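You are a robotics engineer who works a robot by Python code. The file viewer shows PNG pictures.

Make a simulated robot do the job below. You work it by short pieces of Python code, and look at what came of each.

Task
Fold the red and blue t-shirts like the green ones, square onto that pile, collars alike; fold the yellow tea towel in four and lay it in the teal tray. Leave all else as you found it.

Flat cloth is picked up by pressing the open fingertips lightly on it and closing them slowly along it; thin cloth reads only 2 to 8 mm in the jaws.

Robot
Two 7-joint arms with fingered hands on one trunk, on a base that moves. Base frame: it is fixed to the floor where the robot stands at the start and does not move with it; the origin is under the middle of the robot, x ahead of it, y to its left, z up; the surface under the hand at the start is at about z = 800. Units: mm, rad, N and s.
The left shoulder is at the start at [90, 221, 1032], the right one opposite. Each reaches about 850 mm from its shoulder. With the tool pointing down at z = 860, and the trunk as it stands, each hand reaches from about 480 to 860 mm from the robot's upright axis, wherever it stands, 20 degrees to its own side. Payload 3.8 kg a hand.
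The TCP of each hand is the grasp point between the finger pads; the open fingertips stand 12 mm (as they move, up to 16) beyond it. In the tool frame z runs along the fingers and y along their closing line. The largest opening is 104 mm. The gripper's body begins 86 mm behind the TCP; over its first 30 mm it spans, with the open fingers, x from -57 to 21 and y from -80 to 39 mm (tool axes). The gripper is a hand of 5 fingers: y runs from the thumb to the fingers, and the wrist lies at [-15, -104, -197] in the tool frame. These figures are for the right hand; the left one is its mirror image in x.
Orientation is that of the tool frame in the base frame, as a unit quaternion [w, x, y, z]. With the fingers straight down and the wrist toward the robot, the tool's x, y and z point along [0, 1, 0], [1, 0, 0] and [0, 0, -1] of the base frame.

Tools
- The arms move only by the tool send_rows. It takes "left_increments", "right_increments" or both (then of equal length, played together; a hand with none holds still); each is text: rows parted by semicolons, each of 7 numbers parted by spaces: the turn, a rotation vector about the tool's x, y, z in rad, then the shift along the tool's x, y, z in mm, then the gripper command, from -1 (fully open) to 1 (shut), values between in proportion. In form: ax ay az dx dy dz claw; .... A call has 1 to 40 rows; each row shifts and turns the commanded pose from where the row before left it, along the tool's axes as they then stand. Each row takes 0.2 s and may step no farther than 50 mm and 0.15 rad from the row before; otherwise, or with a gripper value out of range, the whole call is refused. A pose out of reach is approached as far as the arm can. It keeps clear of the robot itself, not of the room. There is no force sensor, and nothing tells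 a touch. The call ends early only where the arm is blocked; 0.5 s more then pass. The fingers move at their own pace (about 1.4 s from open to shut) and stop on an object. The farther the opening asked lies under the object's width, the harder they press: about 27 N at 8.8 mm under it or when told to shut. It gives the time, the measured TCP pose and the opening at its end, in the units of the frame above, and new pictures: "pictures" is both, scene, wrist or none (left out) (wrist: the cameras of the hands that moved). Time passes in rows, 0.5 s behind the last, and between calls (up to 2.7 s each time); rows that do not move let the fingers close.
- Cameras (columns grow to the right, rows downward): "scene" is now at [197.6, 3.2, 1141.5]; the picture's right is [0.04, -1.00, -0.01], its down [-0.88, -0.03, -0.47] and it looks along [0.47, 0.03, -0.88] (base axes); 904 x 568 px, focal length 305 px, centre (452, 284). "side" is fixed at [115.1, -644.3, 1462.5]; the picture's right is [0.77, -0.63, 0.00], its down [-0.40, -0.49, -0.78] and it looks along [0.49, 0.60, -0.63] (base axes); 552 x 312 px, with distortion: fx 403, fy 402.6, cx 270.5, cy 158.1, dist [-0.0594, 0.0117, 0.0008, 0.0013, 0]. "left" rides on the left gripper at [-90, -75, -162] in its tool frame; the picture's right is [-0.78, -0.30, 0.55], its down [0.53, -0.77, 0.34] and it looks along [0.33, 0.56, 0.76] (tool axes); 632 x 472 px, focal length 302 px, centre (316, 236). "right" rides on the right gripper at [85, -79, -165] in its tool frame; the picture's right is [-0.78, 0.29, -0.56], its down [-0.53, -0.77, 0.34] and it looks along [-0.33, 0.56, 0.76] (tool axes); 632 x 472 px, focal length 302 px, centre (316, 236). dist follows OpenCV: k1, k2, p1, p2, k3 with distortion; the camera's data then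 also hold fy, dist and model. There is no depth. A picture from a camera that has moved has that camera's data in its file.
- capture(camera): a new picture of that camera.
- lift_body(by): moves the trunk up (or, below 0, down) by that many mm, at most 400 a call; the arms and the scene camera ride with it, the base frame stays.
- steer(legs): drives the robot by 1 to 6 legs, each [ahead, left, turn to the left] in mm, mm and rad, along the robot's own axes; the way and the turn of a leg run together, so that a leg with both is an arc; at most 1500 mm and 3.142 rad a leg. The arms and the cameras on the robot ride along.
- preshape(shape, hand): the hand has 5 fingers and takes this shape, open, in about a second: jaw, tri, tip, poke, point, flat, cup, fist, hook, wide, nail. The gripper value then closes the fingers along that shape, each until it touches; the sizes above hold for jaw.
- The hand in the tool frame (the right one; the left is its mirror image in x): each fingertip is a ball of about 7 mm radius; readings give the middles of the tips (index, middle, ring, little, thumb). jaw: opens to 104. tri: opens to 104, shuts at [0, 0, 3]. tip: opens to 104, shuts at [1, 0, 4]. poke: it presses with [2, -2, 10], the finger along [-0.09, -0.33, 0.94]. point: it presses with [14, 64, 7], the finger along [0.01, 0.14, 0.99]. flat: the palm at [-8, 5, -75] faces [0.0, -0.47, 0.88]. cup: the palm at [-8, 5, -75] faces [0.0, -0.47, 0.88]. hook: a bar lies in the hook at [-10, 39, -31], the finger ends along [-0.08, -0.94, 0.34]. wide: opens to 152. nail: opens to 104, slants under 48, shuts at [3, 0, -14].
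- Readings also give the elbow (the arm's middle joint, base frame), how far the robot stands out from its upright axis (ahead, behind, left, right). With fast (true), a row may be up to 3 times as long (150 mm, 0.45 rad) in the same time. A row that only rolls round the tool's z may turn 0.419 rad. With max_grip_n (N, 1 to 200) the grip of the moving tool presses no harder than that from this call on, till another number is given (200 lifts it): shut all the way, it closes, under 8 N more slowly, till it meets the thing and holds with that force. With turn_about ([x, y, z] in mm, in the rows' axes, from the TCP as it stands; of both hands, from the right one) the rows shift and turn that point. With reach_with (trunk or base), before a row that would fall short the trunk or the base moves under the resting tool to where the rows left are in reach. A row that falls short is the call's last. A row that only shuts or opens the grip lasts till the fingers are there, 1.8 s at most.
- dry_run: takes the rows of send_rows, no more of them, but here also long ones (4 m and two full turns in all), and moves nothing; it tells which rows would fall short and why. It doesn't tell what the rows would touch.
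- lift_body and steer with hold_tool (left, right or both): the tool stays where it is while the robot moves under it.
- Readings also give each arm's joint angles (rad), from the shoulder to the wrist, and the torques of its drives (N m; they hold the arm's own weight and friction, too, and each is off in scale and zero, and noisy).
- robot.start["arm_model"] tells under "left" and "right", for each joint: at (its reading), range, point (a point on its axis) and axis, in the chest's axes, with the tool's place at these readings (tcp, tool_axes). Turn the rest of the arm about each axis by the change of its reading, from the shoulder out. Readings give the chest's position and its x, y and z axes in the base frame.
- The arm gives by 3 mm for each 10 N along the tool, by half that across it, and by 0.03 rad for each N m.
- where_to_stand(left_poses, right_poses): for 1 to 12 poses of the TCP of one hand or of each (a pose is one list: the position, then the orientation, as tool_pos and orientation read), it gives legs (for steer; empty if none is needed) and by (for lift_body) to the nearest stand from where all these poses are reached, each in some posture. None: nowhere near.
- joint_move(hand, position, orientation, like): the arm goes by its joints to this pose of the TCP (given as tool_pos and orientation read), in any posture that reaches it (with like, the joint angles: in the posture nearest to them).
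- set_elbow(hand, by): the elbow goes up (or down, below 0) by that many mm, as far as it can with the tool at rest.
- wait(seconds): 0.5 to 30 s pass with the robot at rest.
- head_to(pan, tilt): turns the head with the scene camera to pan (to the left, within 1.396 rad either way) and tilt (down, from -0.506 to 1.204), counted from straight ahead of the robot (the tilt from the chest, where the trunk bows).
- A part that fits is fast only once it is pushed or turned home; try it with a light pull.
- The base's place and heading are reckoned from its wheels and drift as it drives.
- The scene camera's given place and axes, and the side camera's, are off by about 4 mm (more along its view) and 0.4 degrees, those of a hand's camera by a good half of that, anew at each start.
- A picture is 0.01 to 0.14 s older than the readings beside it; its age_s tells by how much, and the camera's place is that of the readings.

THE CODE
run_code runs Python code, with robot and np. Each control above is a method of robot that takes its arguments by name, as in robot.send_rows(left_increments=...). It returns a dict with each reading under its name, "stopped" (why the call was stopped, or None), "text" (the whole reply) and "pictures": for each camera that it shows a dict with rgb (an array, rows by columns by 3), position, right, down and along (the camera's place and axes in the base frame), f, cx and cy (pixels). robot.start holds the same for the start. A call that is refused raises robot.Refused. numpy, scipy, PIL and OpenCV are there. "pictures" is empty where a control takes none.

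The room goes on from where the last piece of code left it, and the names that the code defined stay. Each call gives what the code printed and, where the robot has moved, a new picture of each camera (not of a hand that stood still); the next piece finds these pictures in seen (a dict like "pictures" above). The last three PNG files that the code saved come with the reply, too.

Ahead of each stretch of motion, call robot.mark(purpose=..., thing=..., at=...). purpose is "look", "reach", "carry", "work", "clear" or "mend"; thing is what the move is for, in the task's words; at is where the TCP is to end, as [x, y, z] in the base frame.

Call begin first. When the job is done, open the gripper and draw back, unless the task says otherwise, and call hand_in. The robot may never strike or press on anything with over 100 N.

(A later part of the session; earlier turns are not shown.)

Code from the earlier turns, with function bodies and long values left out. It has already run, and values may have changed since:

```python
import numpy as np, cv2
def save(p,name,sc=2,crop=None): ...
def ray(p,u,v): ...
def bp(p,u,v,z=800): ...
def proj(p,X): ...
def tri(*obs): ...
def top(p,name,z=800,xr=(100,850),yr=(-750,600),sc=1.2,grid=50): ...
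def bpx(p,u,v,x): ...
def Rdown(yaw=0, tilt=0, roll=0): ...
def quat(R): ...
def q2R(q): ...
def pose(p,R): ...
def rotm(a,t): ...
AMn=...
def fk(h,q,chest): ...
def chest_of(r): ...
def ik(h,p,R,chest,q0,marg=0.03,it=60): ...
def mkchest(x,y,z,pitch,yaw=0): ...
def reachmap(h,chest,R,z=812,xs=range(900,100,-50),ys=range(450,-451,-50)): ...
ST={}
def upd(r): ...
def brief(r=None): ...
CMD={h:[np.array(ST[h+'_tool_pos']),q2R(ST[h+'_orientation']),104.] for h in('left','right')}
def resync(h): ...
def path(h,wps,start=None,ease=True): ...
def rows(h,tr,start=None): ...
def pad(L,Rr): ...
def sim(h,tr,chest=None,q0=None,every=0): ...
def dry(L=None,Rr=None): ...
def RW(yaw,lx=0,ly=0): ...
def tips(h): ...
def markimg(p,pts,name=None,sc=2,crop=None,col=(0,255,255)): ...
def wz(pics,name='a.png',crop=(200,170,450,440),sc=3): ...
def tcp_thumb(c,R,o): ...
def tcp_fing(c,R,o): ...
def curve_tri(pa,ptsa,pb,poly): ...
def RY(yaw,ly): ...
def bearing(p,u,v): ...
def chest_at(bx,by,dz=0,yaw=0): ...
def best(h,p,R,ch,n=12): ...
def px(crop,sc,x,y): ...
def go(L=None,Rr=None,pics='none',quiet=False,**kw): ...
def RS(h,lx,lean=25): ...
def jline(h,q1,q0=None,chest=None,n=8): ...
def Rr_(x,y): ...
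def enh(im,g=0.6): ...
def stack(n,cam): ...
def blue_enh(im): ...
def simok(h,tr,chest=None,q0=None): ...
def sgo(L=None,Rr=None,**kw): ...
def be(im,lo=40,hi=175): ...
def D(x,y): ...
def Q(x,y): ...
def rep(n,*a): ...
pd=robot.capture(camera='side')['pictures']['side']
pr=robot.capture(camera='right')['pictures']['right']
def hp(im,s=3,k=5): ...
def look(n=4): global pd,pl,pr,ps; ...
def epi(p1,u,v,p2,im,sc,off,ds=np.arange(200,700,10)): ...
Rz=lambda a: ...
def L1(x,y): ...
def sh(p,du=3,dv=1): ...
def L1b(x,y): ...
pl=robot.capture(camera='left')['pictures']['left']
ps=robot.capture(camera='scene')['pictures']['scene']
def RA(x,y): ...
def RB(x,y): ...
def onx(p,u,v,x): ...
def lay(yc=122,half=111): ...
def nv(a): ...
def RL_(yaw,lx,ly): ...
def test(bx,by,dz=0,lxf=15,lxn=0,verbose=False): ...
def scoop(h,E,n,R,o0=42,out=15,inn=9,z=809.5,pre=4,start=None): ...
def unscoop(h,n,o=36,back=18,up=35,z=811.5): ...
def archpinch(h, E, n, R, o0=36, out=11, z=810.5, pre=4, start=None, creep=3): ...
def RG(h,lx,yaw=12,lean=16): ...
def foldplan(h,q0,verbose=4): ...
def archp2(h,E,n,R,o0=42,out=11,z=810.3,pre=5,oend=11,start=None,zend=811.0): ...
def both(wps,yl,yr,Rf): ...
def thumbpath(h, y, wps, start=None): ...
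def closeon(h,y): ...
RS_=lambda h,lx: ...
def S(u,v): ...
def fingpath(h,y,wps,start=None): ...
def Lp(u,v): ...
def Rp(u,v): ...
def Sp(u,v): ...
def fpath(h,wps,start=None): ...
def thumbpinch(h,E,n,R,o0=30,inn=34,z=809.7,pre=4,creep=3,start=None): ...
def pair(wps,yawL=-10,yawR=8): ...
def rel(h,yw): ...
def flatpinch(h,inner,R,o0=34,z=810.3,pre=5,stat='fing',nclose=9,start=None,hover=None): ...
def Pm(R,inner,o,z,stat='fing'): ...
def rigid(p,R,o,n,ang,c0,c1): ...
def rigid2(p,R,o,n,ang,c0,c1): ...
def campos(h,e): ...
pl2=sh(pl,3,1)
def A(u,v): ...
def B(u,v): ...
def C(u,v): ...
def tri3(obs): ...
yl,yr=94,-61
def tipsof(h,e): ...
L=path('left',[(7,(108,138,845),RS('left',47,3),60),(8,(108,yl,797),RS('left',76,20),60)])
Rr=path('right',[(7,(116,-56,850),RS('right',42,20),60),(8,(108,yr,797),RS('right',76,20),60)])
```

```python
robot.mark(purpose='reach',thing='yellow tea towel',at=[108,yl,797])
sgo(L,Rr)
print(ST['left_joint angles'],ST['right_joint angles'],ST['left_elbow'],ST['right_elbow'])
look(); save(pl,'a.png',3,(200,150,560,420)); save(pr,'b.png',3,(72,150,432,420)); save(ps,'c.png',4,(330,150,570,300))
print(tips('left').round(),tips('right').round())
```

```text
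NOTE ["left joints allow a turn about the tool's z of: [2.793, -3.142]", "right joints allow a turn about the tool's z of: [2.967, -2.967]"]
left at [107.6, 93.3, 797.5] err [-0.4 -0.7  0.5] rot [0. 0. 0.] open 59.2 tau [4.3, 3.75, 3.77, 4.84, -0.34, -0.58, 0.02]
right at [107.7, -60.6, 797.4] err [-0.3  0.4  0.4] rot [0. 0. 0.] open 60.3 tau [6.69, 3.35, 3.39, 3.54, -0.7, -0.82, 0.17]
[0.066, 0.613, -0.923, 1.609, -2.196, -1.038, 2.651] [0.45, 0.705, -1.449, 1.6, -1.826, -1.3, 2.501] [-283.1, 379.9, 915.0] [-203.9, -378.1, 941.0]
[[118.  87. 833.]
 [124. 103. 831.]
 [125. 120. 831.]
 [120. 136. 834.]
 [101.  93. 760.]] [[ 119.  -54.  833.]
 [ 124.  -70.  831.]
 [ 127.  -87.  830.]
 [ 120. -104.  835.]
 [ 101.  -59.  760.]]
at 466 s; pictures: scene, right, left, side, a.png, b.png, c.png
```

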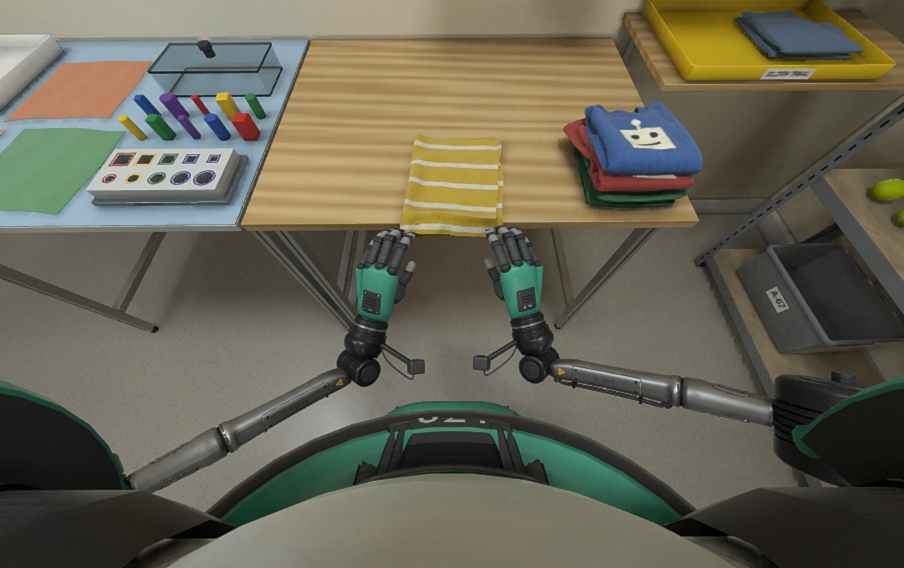

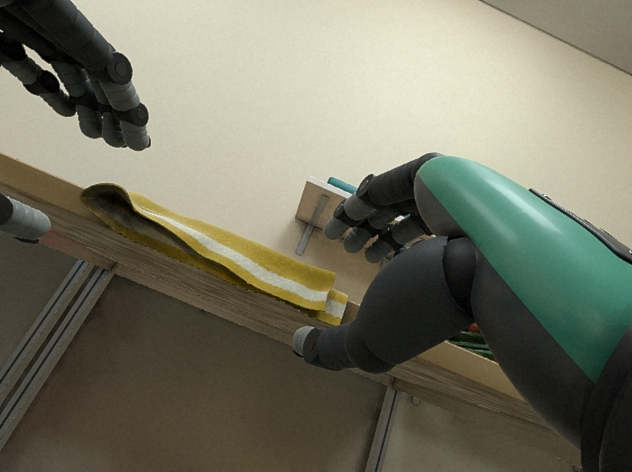

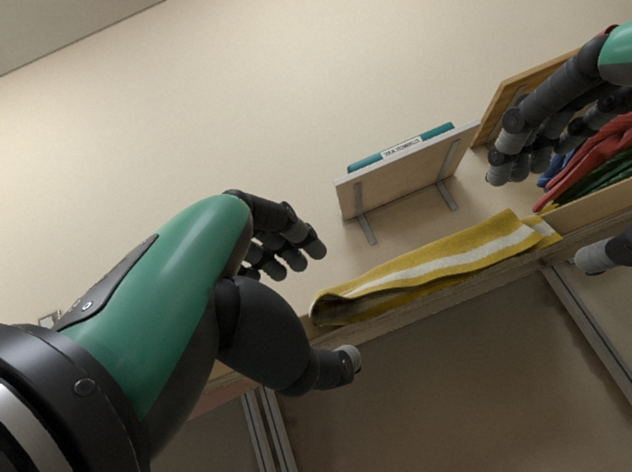

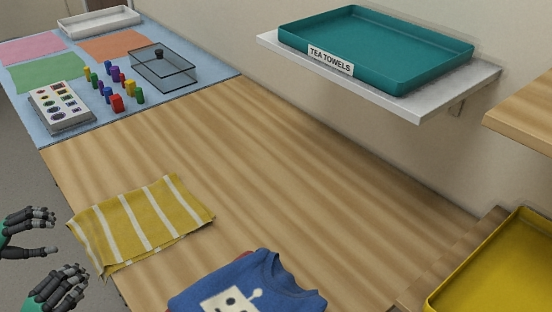

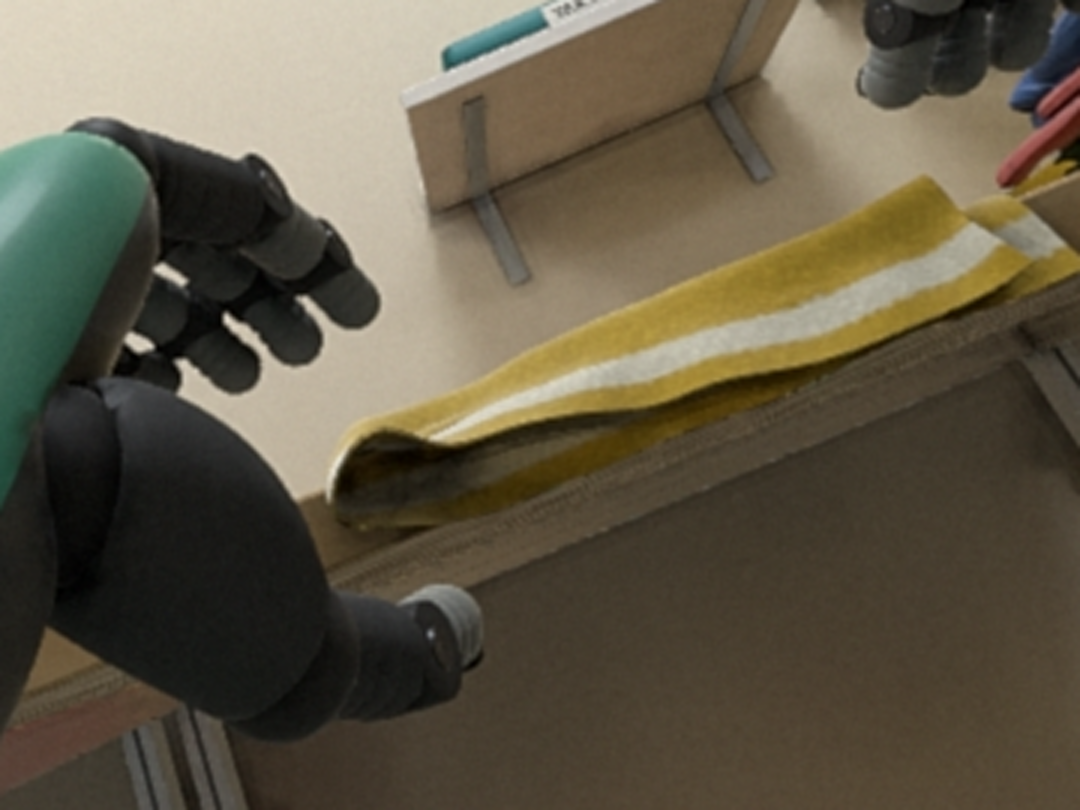

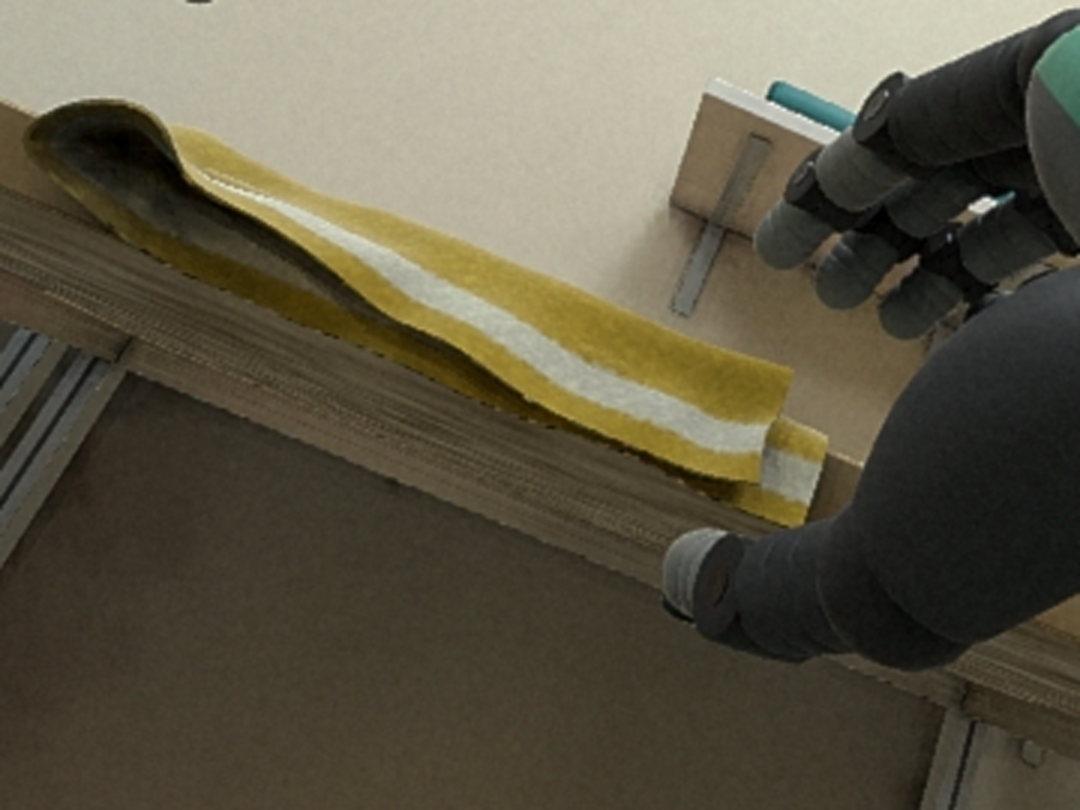

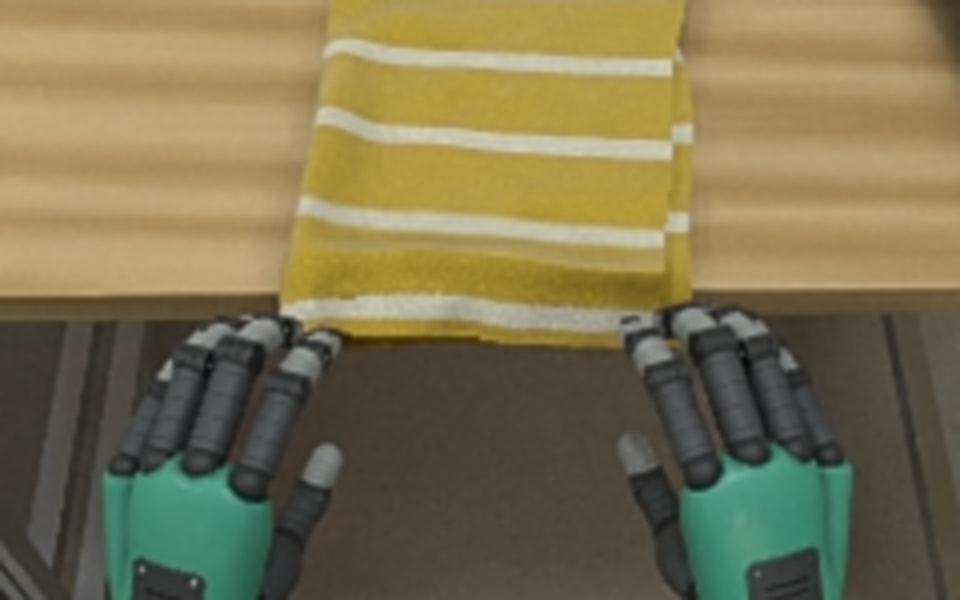

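```python
pl3=sh(pl,3,1); pr3=sh(pr,7,0)
A2=lambda u,v:(200+u/3,150+v/3); B2=lambda u,v:(72+u/3,150+v/3)
print('thumb check',proj(pl3,tips('left')[4]),A2(455,615),proj(pr3,tips('right')[4]),B2(692,565))
print('top open',tri3([(pl3,A2(1033,262)),(pr3,B2(758,485))]),tri3([(pl3,A2(1033,262)),(pr3,B2(758,485)),(pl2,A(895,248))]))
print('bot open',tri3([(pl3,A2(1086,268)),(pr3,B2(800,527))]),tri3([(pr3,B2(800,527)),(pl2,A(918,215))]))
print('fold',tri3([(pl3,A2(333,500)),(pr3,B2(27,140))]))
print('ridge',tri3([(pl3,A2(925,178)),(pr3,B2(792,370))]))
for uv in [(300,500),(1030,195)]: print('edge top L',bp(pl3,*A2(*uv),801).round(1),onx(pl3,*A2(*uv),169))
for uv in [(0,100),(860,465)]: print('edge top R',onx(pr3,*B2(*uv),169))
for uv in [(400,530),(450,522)]: print('bottom layer L',onx(pl3,*A2(*uv),148))
for uv in [(690,495),(730,502)]: print('bottom layer R',onx(pr3,*B2(*uv),153))
```

```text
thumb check [348.56 357.74] (351.66666666666663, 355.0) [305.67 337.81] (302.66666666666663, 338.33333333333337)
top open (array([171.5, -76.7, 784. ]), [1.0, 1.0]) (array([152.8, -70.2, 782.1]), [4.2, 3.3, 1.6])
bot open (array([181. , -92.8, 778.4]), [1.5, 1.5]) (array([158. , -86.6, 776.9]), [1.2, 1.2])
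fold (array([143. , 111.4, 793.2]), [0.5, 0.5])
ridge (array([192.8, -78.7, 820.2]), [2.5, 2.5])
edge top L [177.1 126.  801. ] [169.   124.32 800.  ]
edge top L [188.9 -97.  801. ] [169.   -84.44 798.65]
edge top R [169.   140.99 804.45]
edge top R [ 169.   -100.58  799.37]
bottom layer L [148.    99.33 781.41]
bottom layer L [148.    87.28 778.61]
bottom layer R [153.   -58.93 774.59]
bottom layer R [153.   -68.52 776.49]
at 466 s; pictures: none, as the robot has not moved
```

```python
def thumbpath2(h,y,wps,lean=20):
    p,R,o=CMD[h]; c0=p+R@np.array([0,-(o/2+7.5),2.7])
    t=path(h,[(n,(x,y,z),RS(h,lx,lean),oo) for n,x,z,lx,oo in wps],start=[c0,R,o])
    return [[tcp_thumb(c,R,o),R,o] for c,R,o in t]
yl,yr=92,-60
w=[(5,158,763,76,60),(3,158,778,76,54),(3,154,792,77,46),(3,153,802,77,38)]
L=thumbpath2('left',yl,w); Rr=thumbpath2('right',yr,w)
for e in Rr: print(tipsof('right',e)[[0,2,4]].round().tolist())
robot.mark(purpose='reach',thing='yellow tea towel',at=L[-1][0].round().tolist())
sgo(L,Rr)
look(); save(pl,'a.png',3,(200,180,560,420)); save(pr,'b.png',3,(72,180,432,420)); save(ps,'c.png',5,(340,150,560,270))
```

```text
[[136.0, -54.0, 833.0], [144.0, -87.0, 832.0], [119.0, -60.0, 760.0]]
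[[152.0, -54.0, 833.0], [160.0, -87.0, 832.0], [135.0, -60.0, 761.0]]
[[164.0, -54.0, 834.0], [172.0, -87.0, 833.0], [147.0, -60.0, 761.0]]
[[172.0, -54.0, 834.0], [180.0, -87.0, 834.0], [155.0, -60.0, 762.0]]
[[175.0, -54.0, 835.0], [183.0, -87.0, 835.0], [158.0, -60.0, 763.0]]
[[175.0, -54.0, 837.0], [183.0, -87.0, 836.0], [158.0, -60.0, 766.0]]
[[174.0, -54.0, 841.0], [182.0, -87.0, 840.0], [158.0, -60.0, 772.0]]
[[174.0, -54.0, 845.0], [182.0, -87.0, 844.0], [158.0, -60.0, 778.0]]
[[172.0, -54.0, 847.0], [180.0, -87.0, 846.0], [157.0, -60.0, 783.0]]
[[169.0, -54.0, 849.0], [177.0, -87.0, 849.0], [155.0, -60.0, 788.0]]
[[167.0, -54.0, 851.0], [175.0, -87.0, 850.0], [154.0, -60.0, 792.0]]
[[166.0, -54.0, 852.0], [174.0, -87.0, 851.0], [154.0, -60.0, 796.0]]
[[165.0, -54.0, 853.0], [173.0, -87.0, 852.0], [153.0, -60.0, 799.0]]
[[164.0, -54.0, 853.0], [172.0, -87.0, 853.0], [153.0, -60.0, 802.0]]
NOTE ["left joints allow a turn about the tool's z of: [4.712, -2.094]", "right joints allow a turn about the tool's z of: [2.967, -4.712]"]
left at [156.0, 92.7, 828.3] err [-0.5 -0.2 -0.1] rot [0. 0. 0.] open 37.0 tau [6.7, 3.0, 3.95, 4.67, -0.49, -0.69, 0.06]
right at [156.1, -60.5, 829.1] err [-0.4  0.4  0.7] rot [0. 0. 0.] open 32.9 tau [7.87, 3.11, 4.4, 3.88, -0.56, -0.7, 0.12]
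at 469 s; pictures: scene, right, left, side, a.png, b.png, c.png
```

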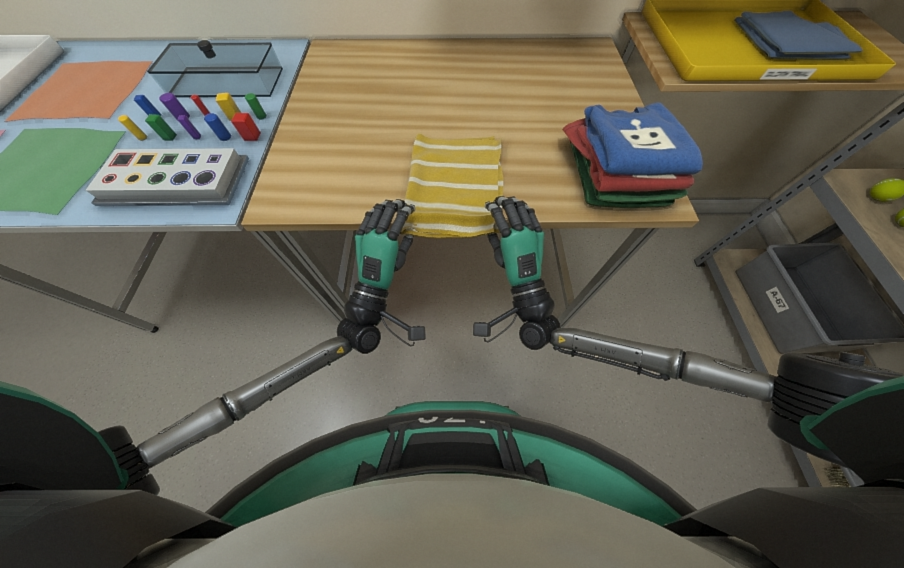

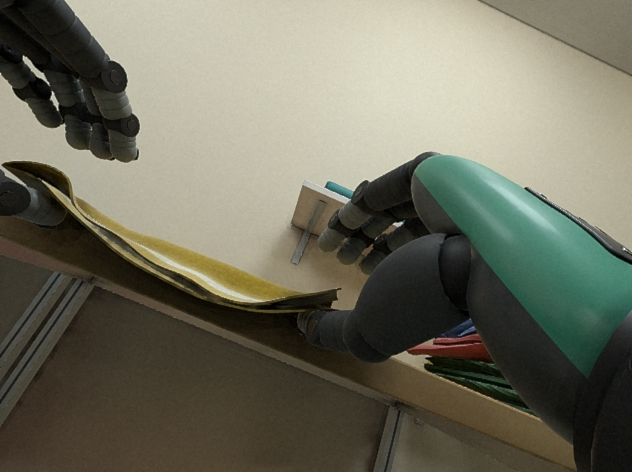

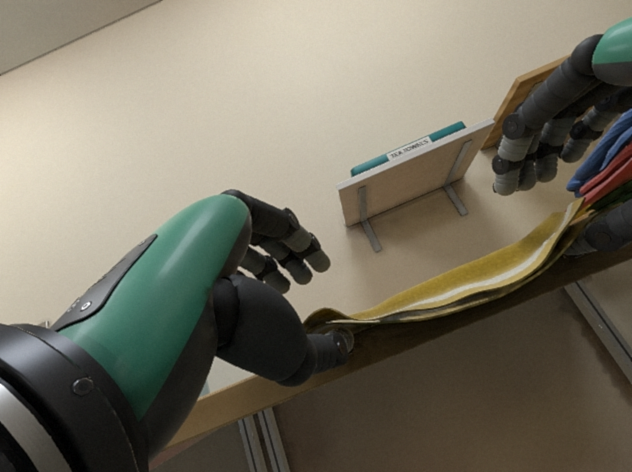

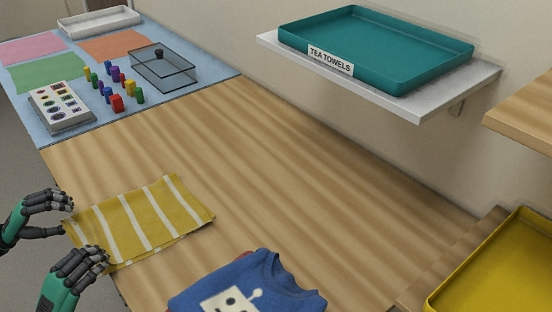

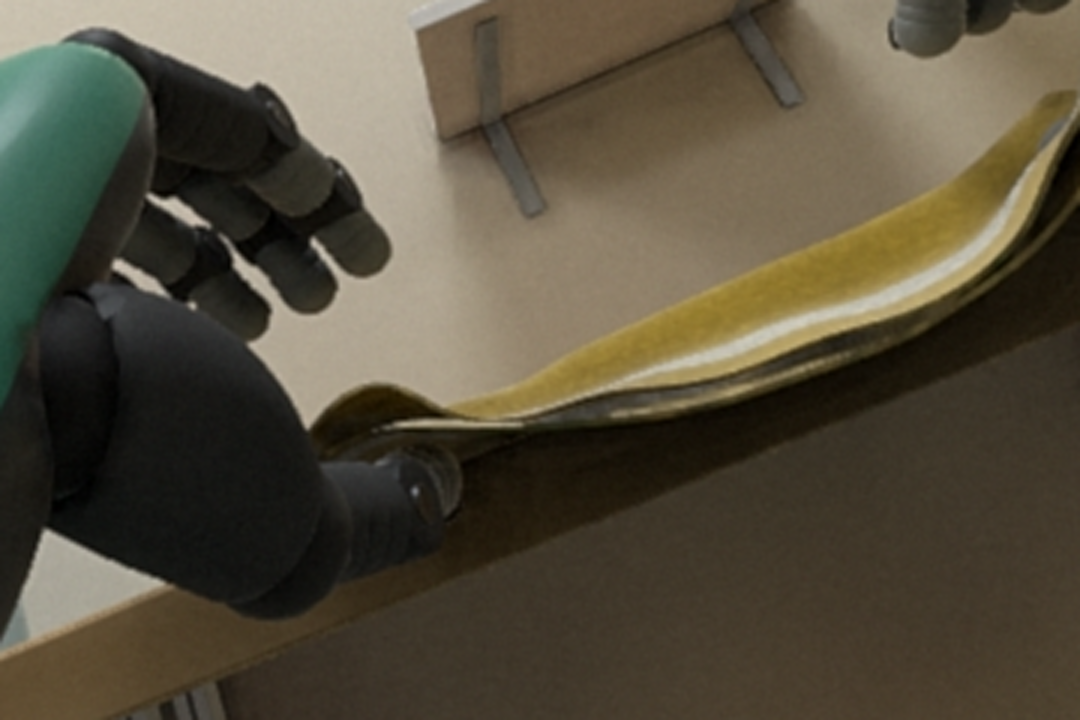

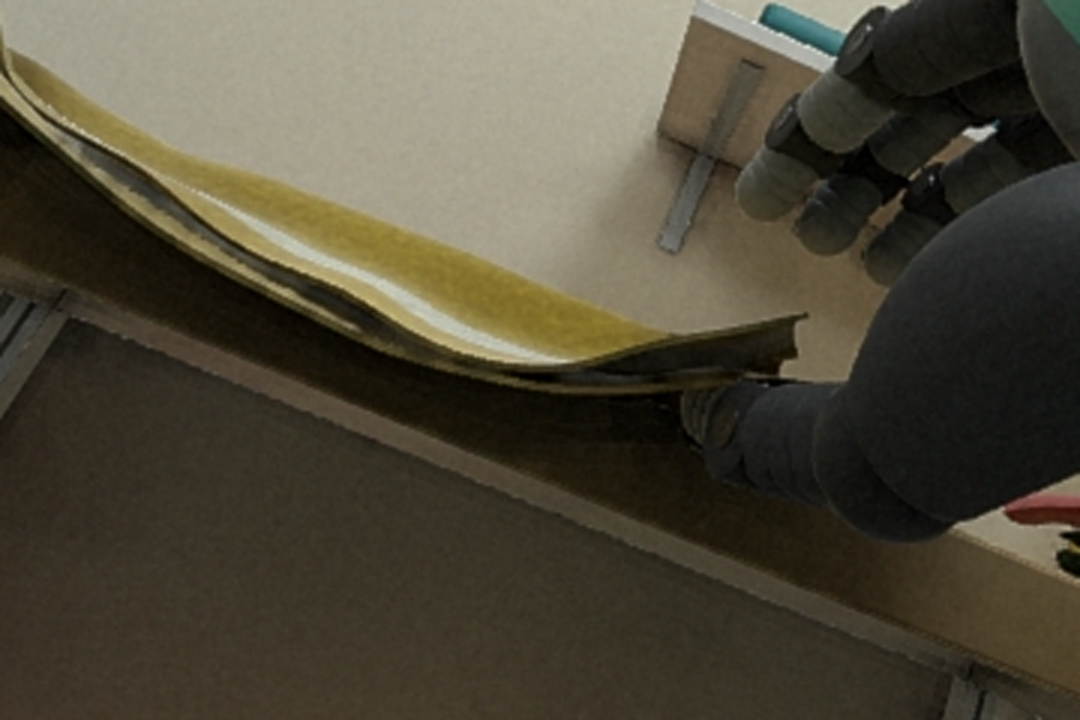

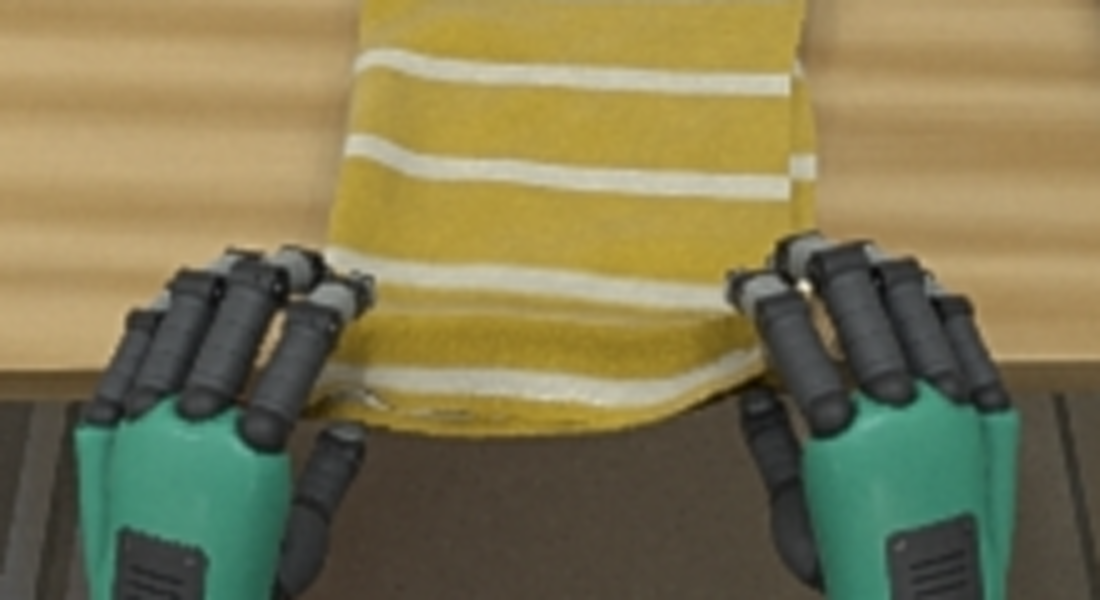

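```python
print(tips('left').round(1),tips('right').round(1))
for h in ('left','right'):
    t=tips(h); print(h,[( (np.array(proj(ps,t[i]))-[340,150])*5).round() for i in (0,1,4)])
save(pl,'a.png',6,(500,160,632,300)); save(ps,'b.png',14,(465,195,525,250)); save(pd,'c.png',9,(40,190,150,300))
print('thumb in pl',(np.array(proj(pl,tips('right')[4]))-[500,160])*6)
print('top corner', tri3([(pr,(72+805/3,180+315/3)),(pl,(582,197))]))
```

```text
[[163.8  86.2 852.7]
 [169.2 102.  851.8]
 [171.4 118.4 852.9]
 [165.1 136.3 855. ]
 [152.5  91.9 801.1]] [[ 162.8  -53.7  849.1]
 [ 167.9  -69.1  851.5]
 [ 172.   -86.5  849.6]
 [ 165.2 -103.8  854.2]
 [ 153.1  -59.6  812.2]]
left [array([350., 287.]), array([308., 277.]), array([350., 400.])]
right [array([736., 296.]), array([778., 281.]), array([743., 381.])]
thumb in pl [476.87 356.71]
top corner (array([147.9, -64.9, 822.7]), [0.1, 0.1])
at 469 s; pictures: a.png, b.png, c.png
```

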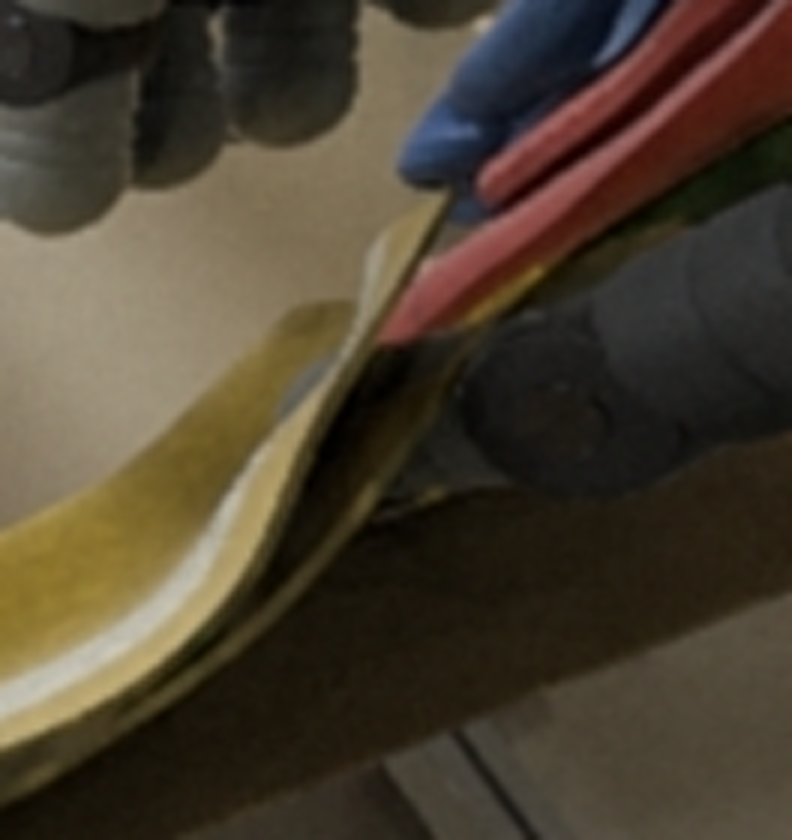

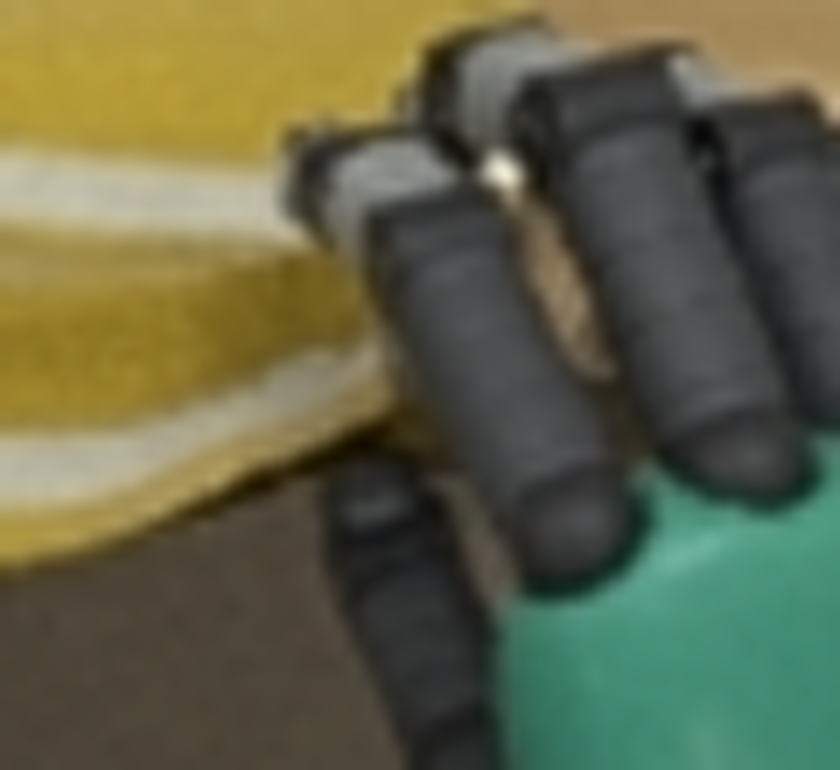

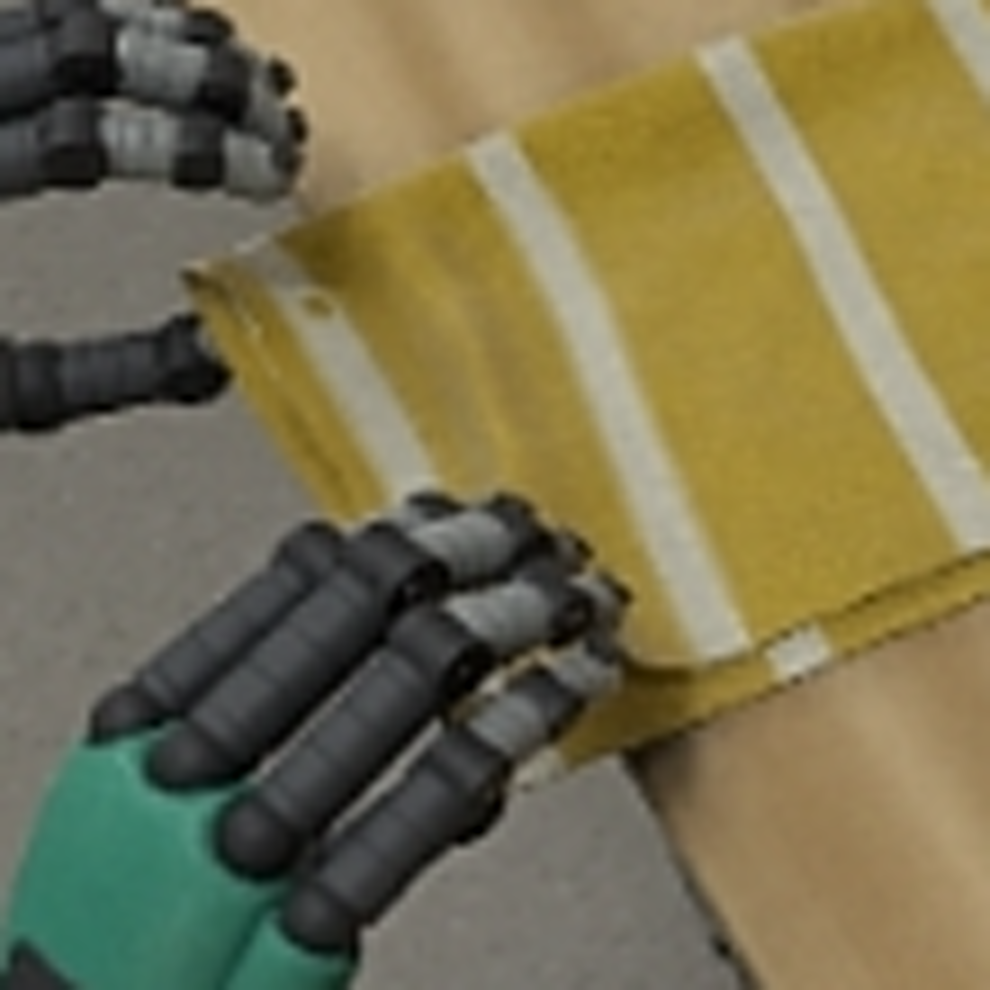

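```python
sl=stack(8,'left'); sr=stack(8,'right')
def zoom(p,name,sc,crop,g=0.6):
    im=p['rgb'] if isinstance(p,dict) else p
    im=(255*(np.clip(im,0,255)/255.)**g).astype(np.uint8); save(im,name,sc,crop)
zoom(sl,'a.png',9,(510,175,625,285)); zoom(sr,'b.png',9,(240,255,370,360)); zoom(sl,'c.png',9,(285,285,400,375))
```

```text
at 469 s; pictures: a.png, b.png, c.png
```

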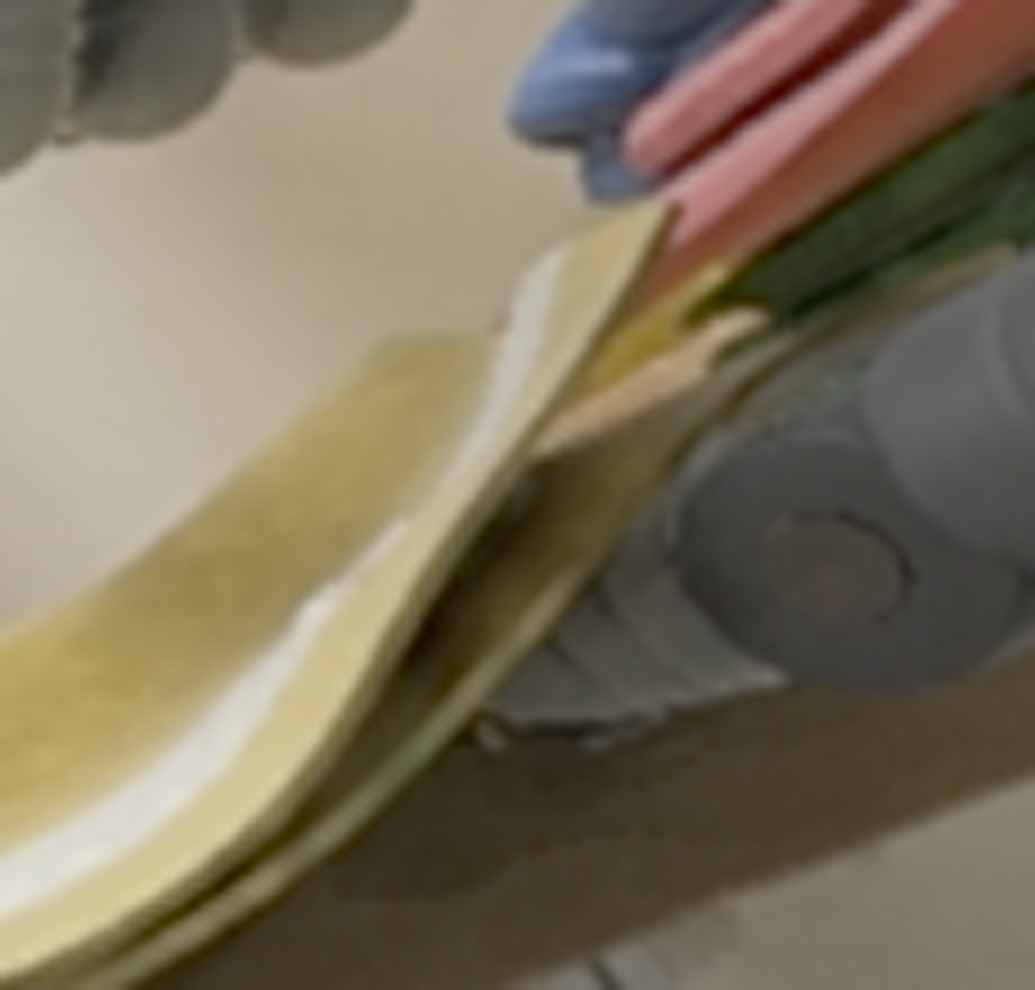

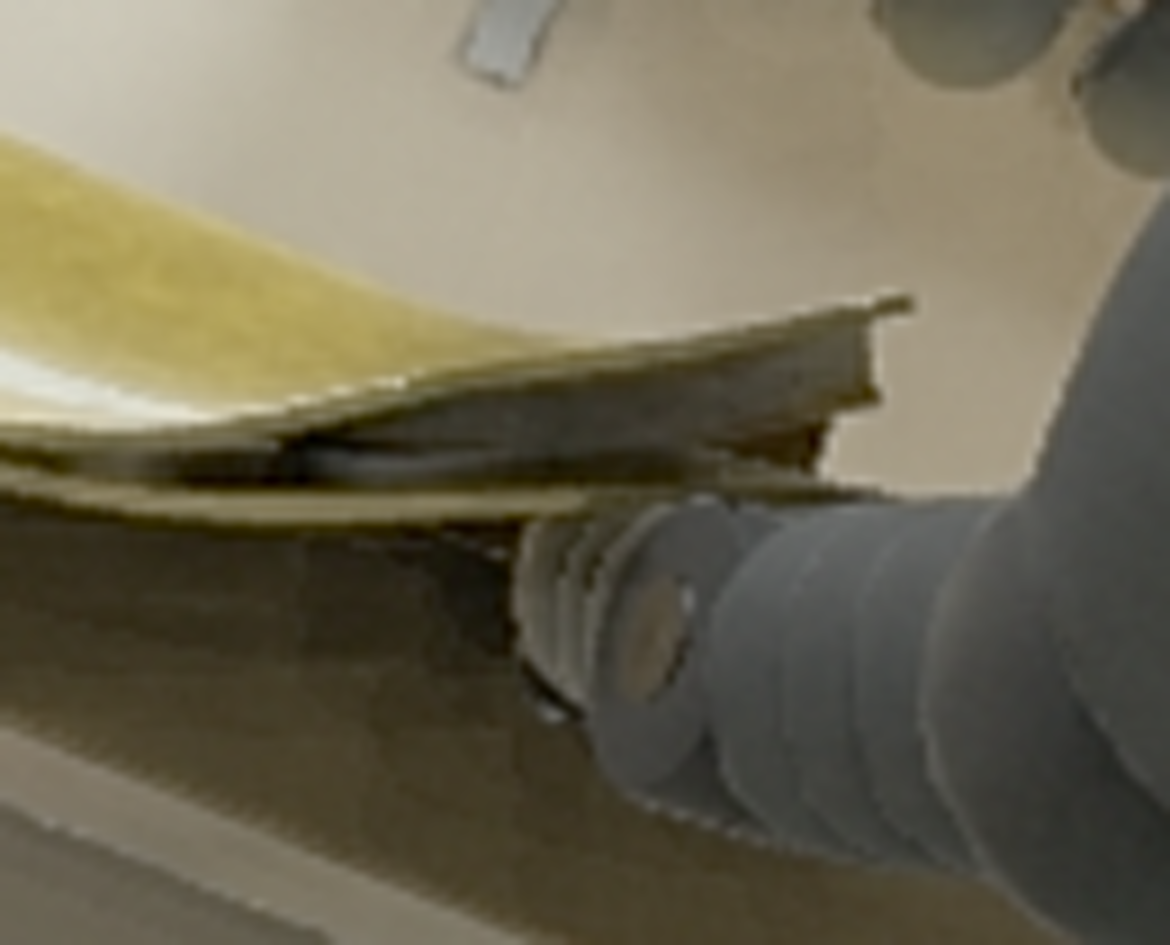

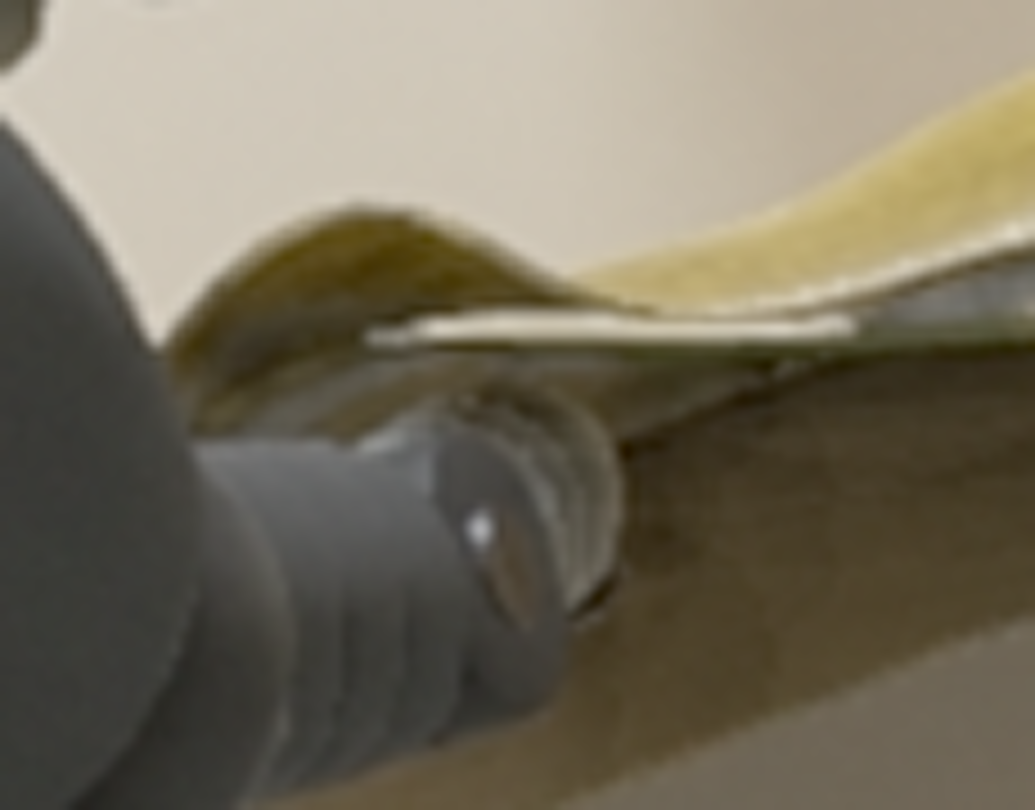

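```python
def closeon2(h,x,y,z=806,lean=20,n=6):
    p,R,o=CMD[h]; c0=p+R@np.array([0,-(o/2+7.5),2.7])
    t=path(h,[(n,(x,y,z),RS(h,77,lean),0)],start=[c0,R,o])
    tr=[[tcp_thumb(c,R,max(o,8)),R,o] for c,R,o in t]; return tr+[tr[-1]]*2
L=closeon2('left',154,92); Rr=closeon2('right',155,-57.5)
print(tipsof('left',[L[-1][0],L[-1][1],4]).round())
robot.mark(purpose='reach',thing='yellow tea towel',at=L[-1][0].round().tolist())
sgo(L,Rr,max_grip_n=16)
print(tips('left').round(1),tips('right').round(1))
look(); zoom(pl,'a.png',3,(272,160,632,400),0.8); zoom(pr,'b.png',3,(20,160,380,400),0.8); save(ps,'c.png',5,(340,150,560,270))
```

```text
[[158.  86. 826.]
 [163. 102. 825.]
 [166. 119. 825.]
 [160. 137. 828.]
 [154.  92. 808.]]
NOTE ["left joints allow a turn about the tool's z of: [4.538, -2.269]", "right joints allow a turn about the tool's z of: [2.967, -3.142]"]
left at [153.5, 92.6, 818.0] err [-0.6 -0.3  0.2] rot [0. 0. 0.] open 7.4 tau [6.55, 3.61, 4.12, 4.66, -0.42, -0.74, -0.06]
right at [154.1, -58.4, 817.7] err [-1.   0.  -0.1] rot [-0.  0.  0.] open 3.7 tau [7.5, 2.43, 4.32, 3.42, -0.62, -0.76, 0.16]
[[156.9  86.8 828.7]
 [162.7 102.5 825.7]
 [164.8 118.4 821.5]
 [158.4 137.1 825.9]
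 [153.   92.2 814.2]] [[ 157.4  -50.2  826.2]
 [ 162.6  -67.4  824.7]
 [ 165.3  -84.8  820.6]
 [ 159.8 -103.1  824.2]
 [ 154.1  -58.3  812.9]]
at 472 s; pictures: scene, right, left, side, a.png, b.png, c.png
```

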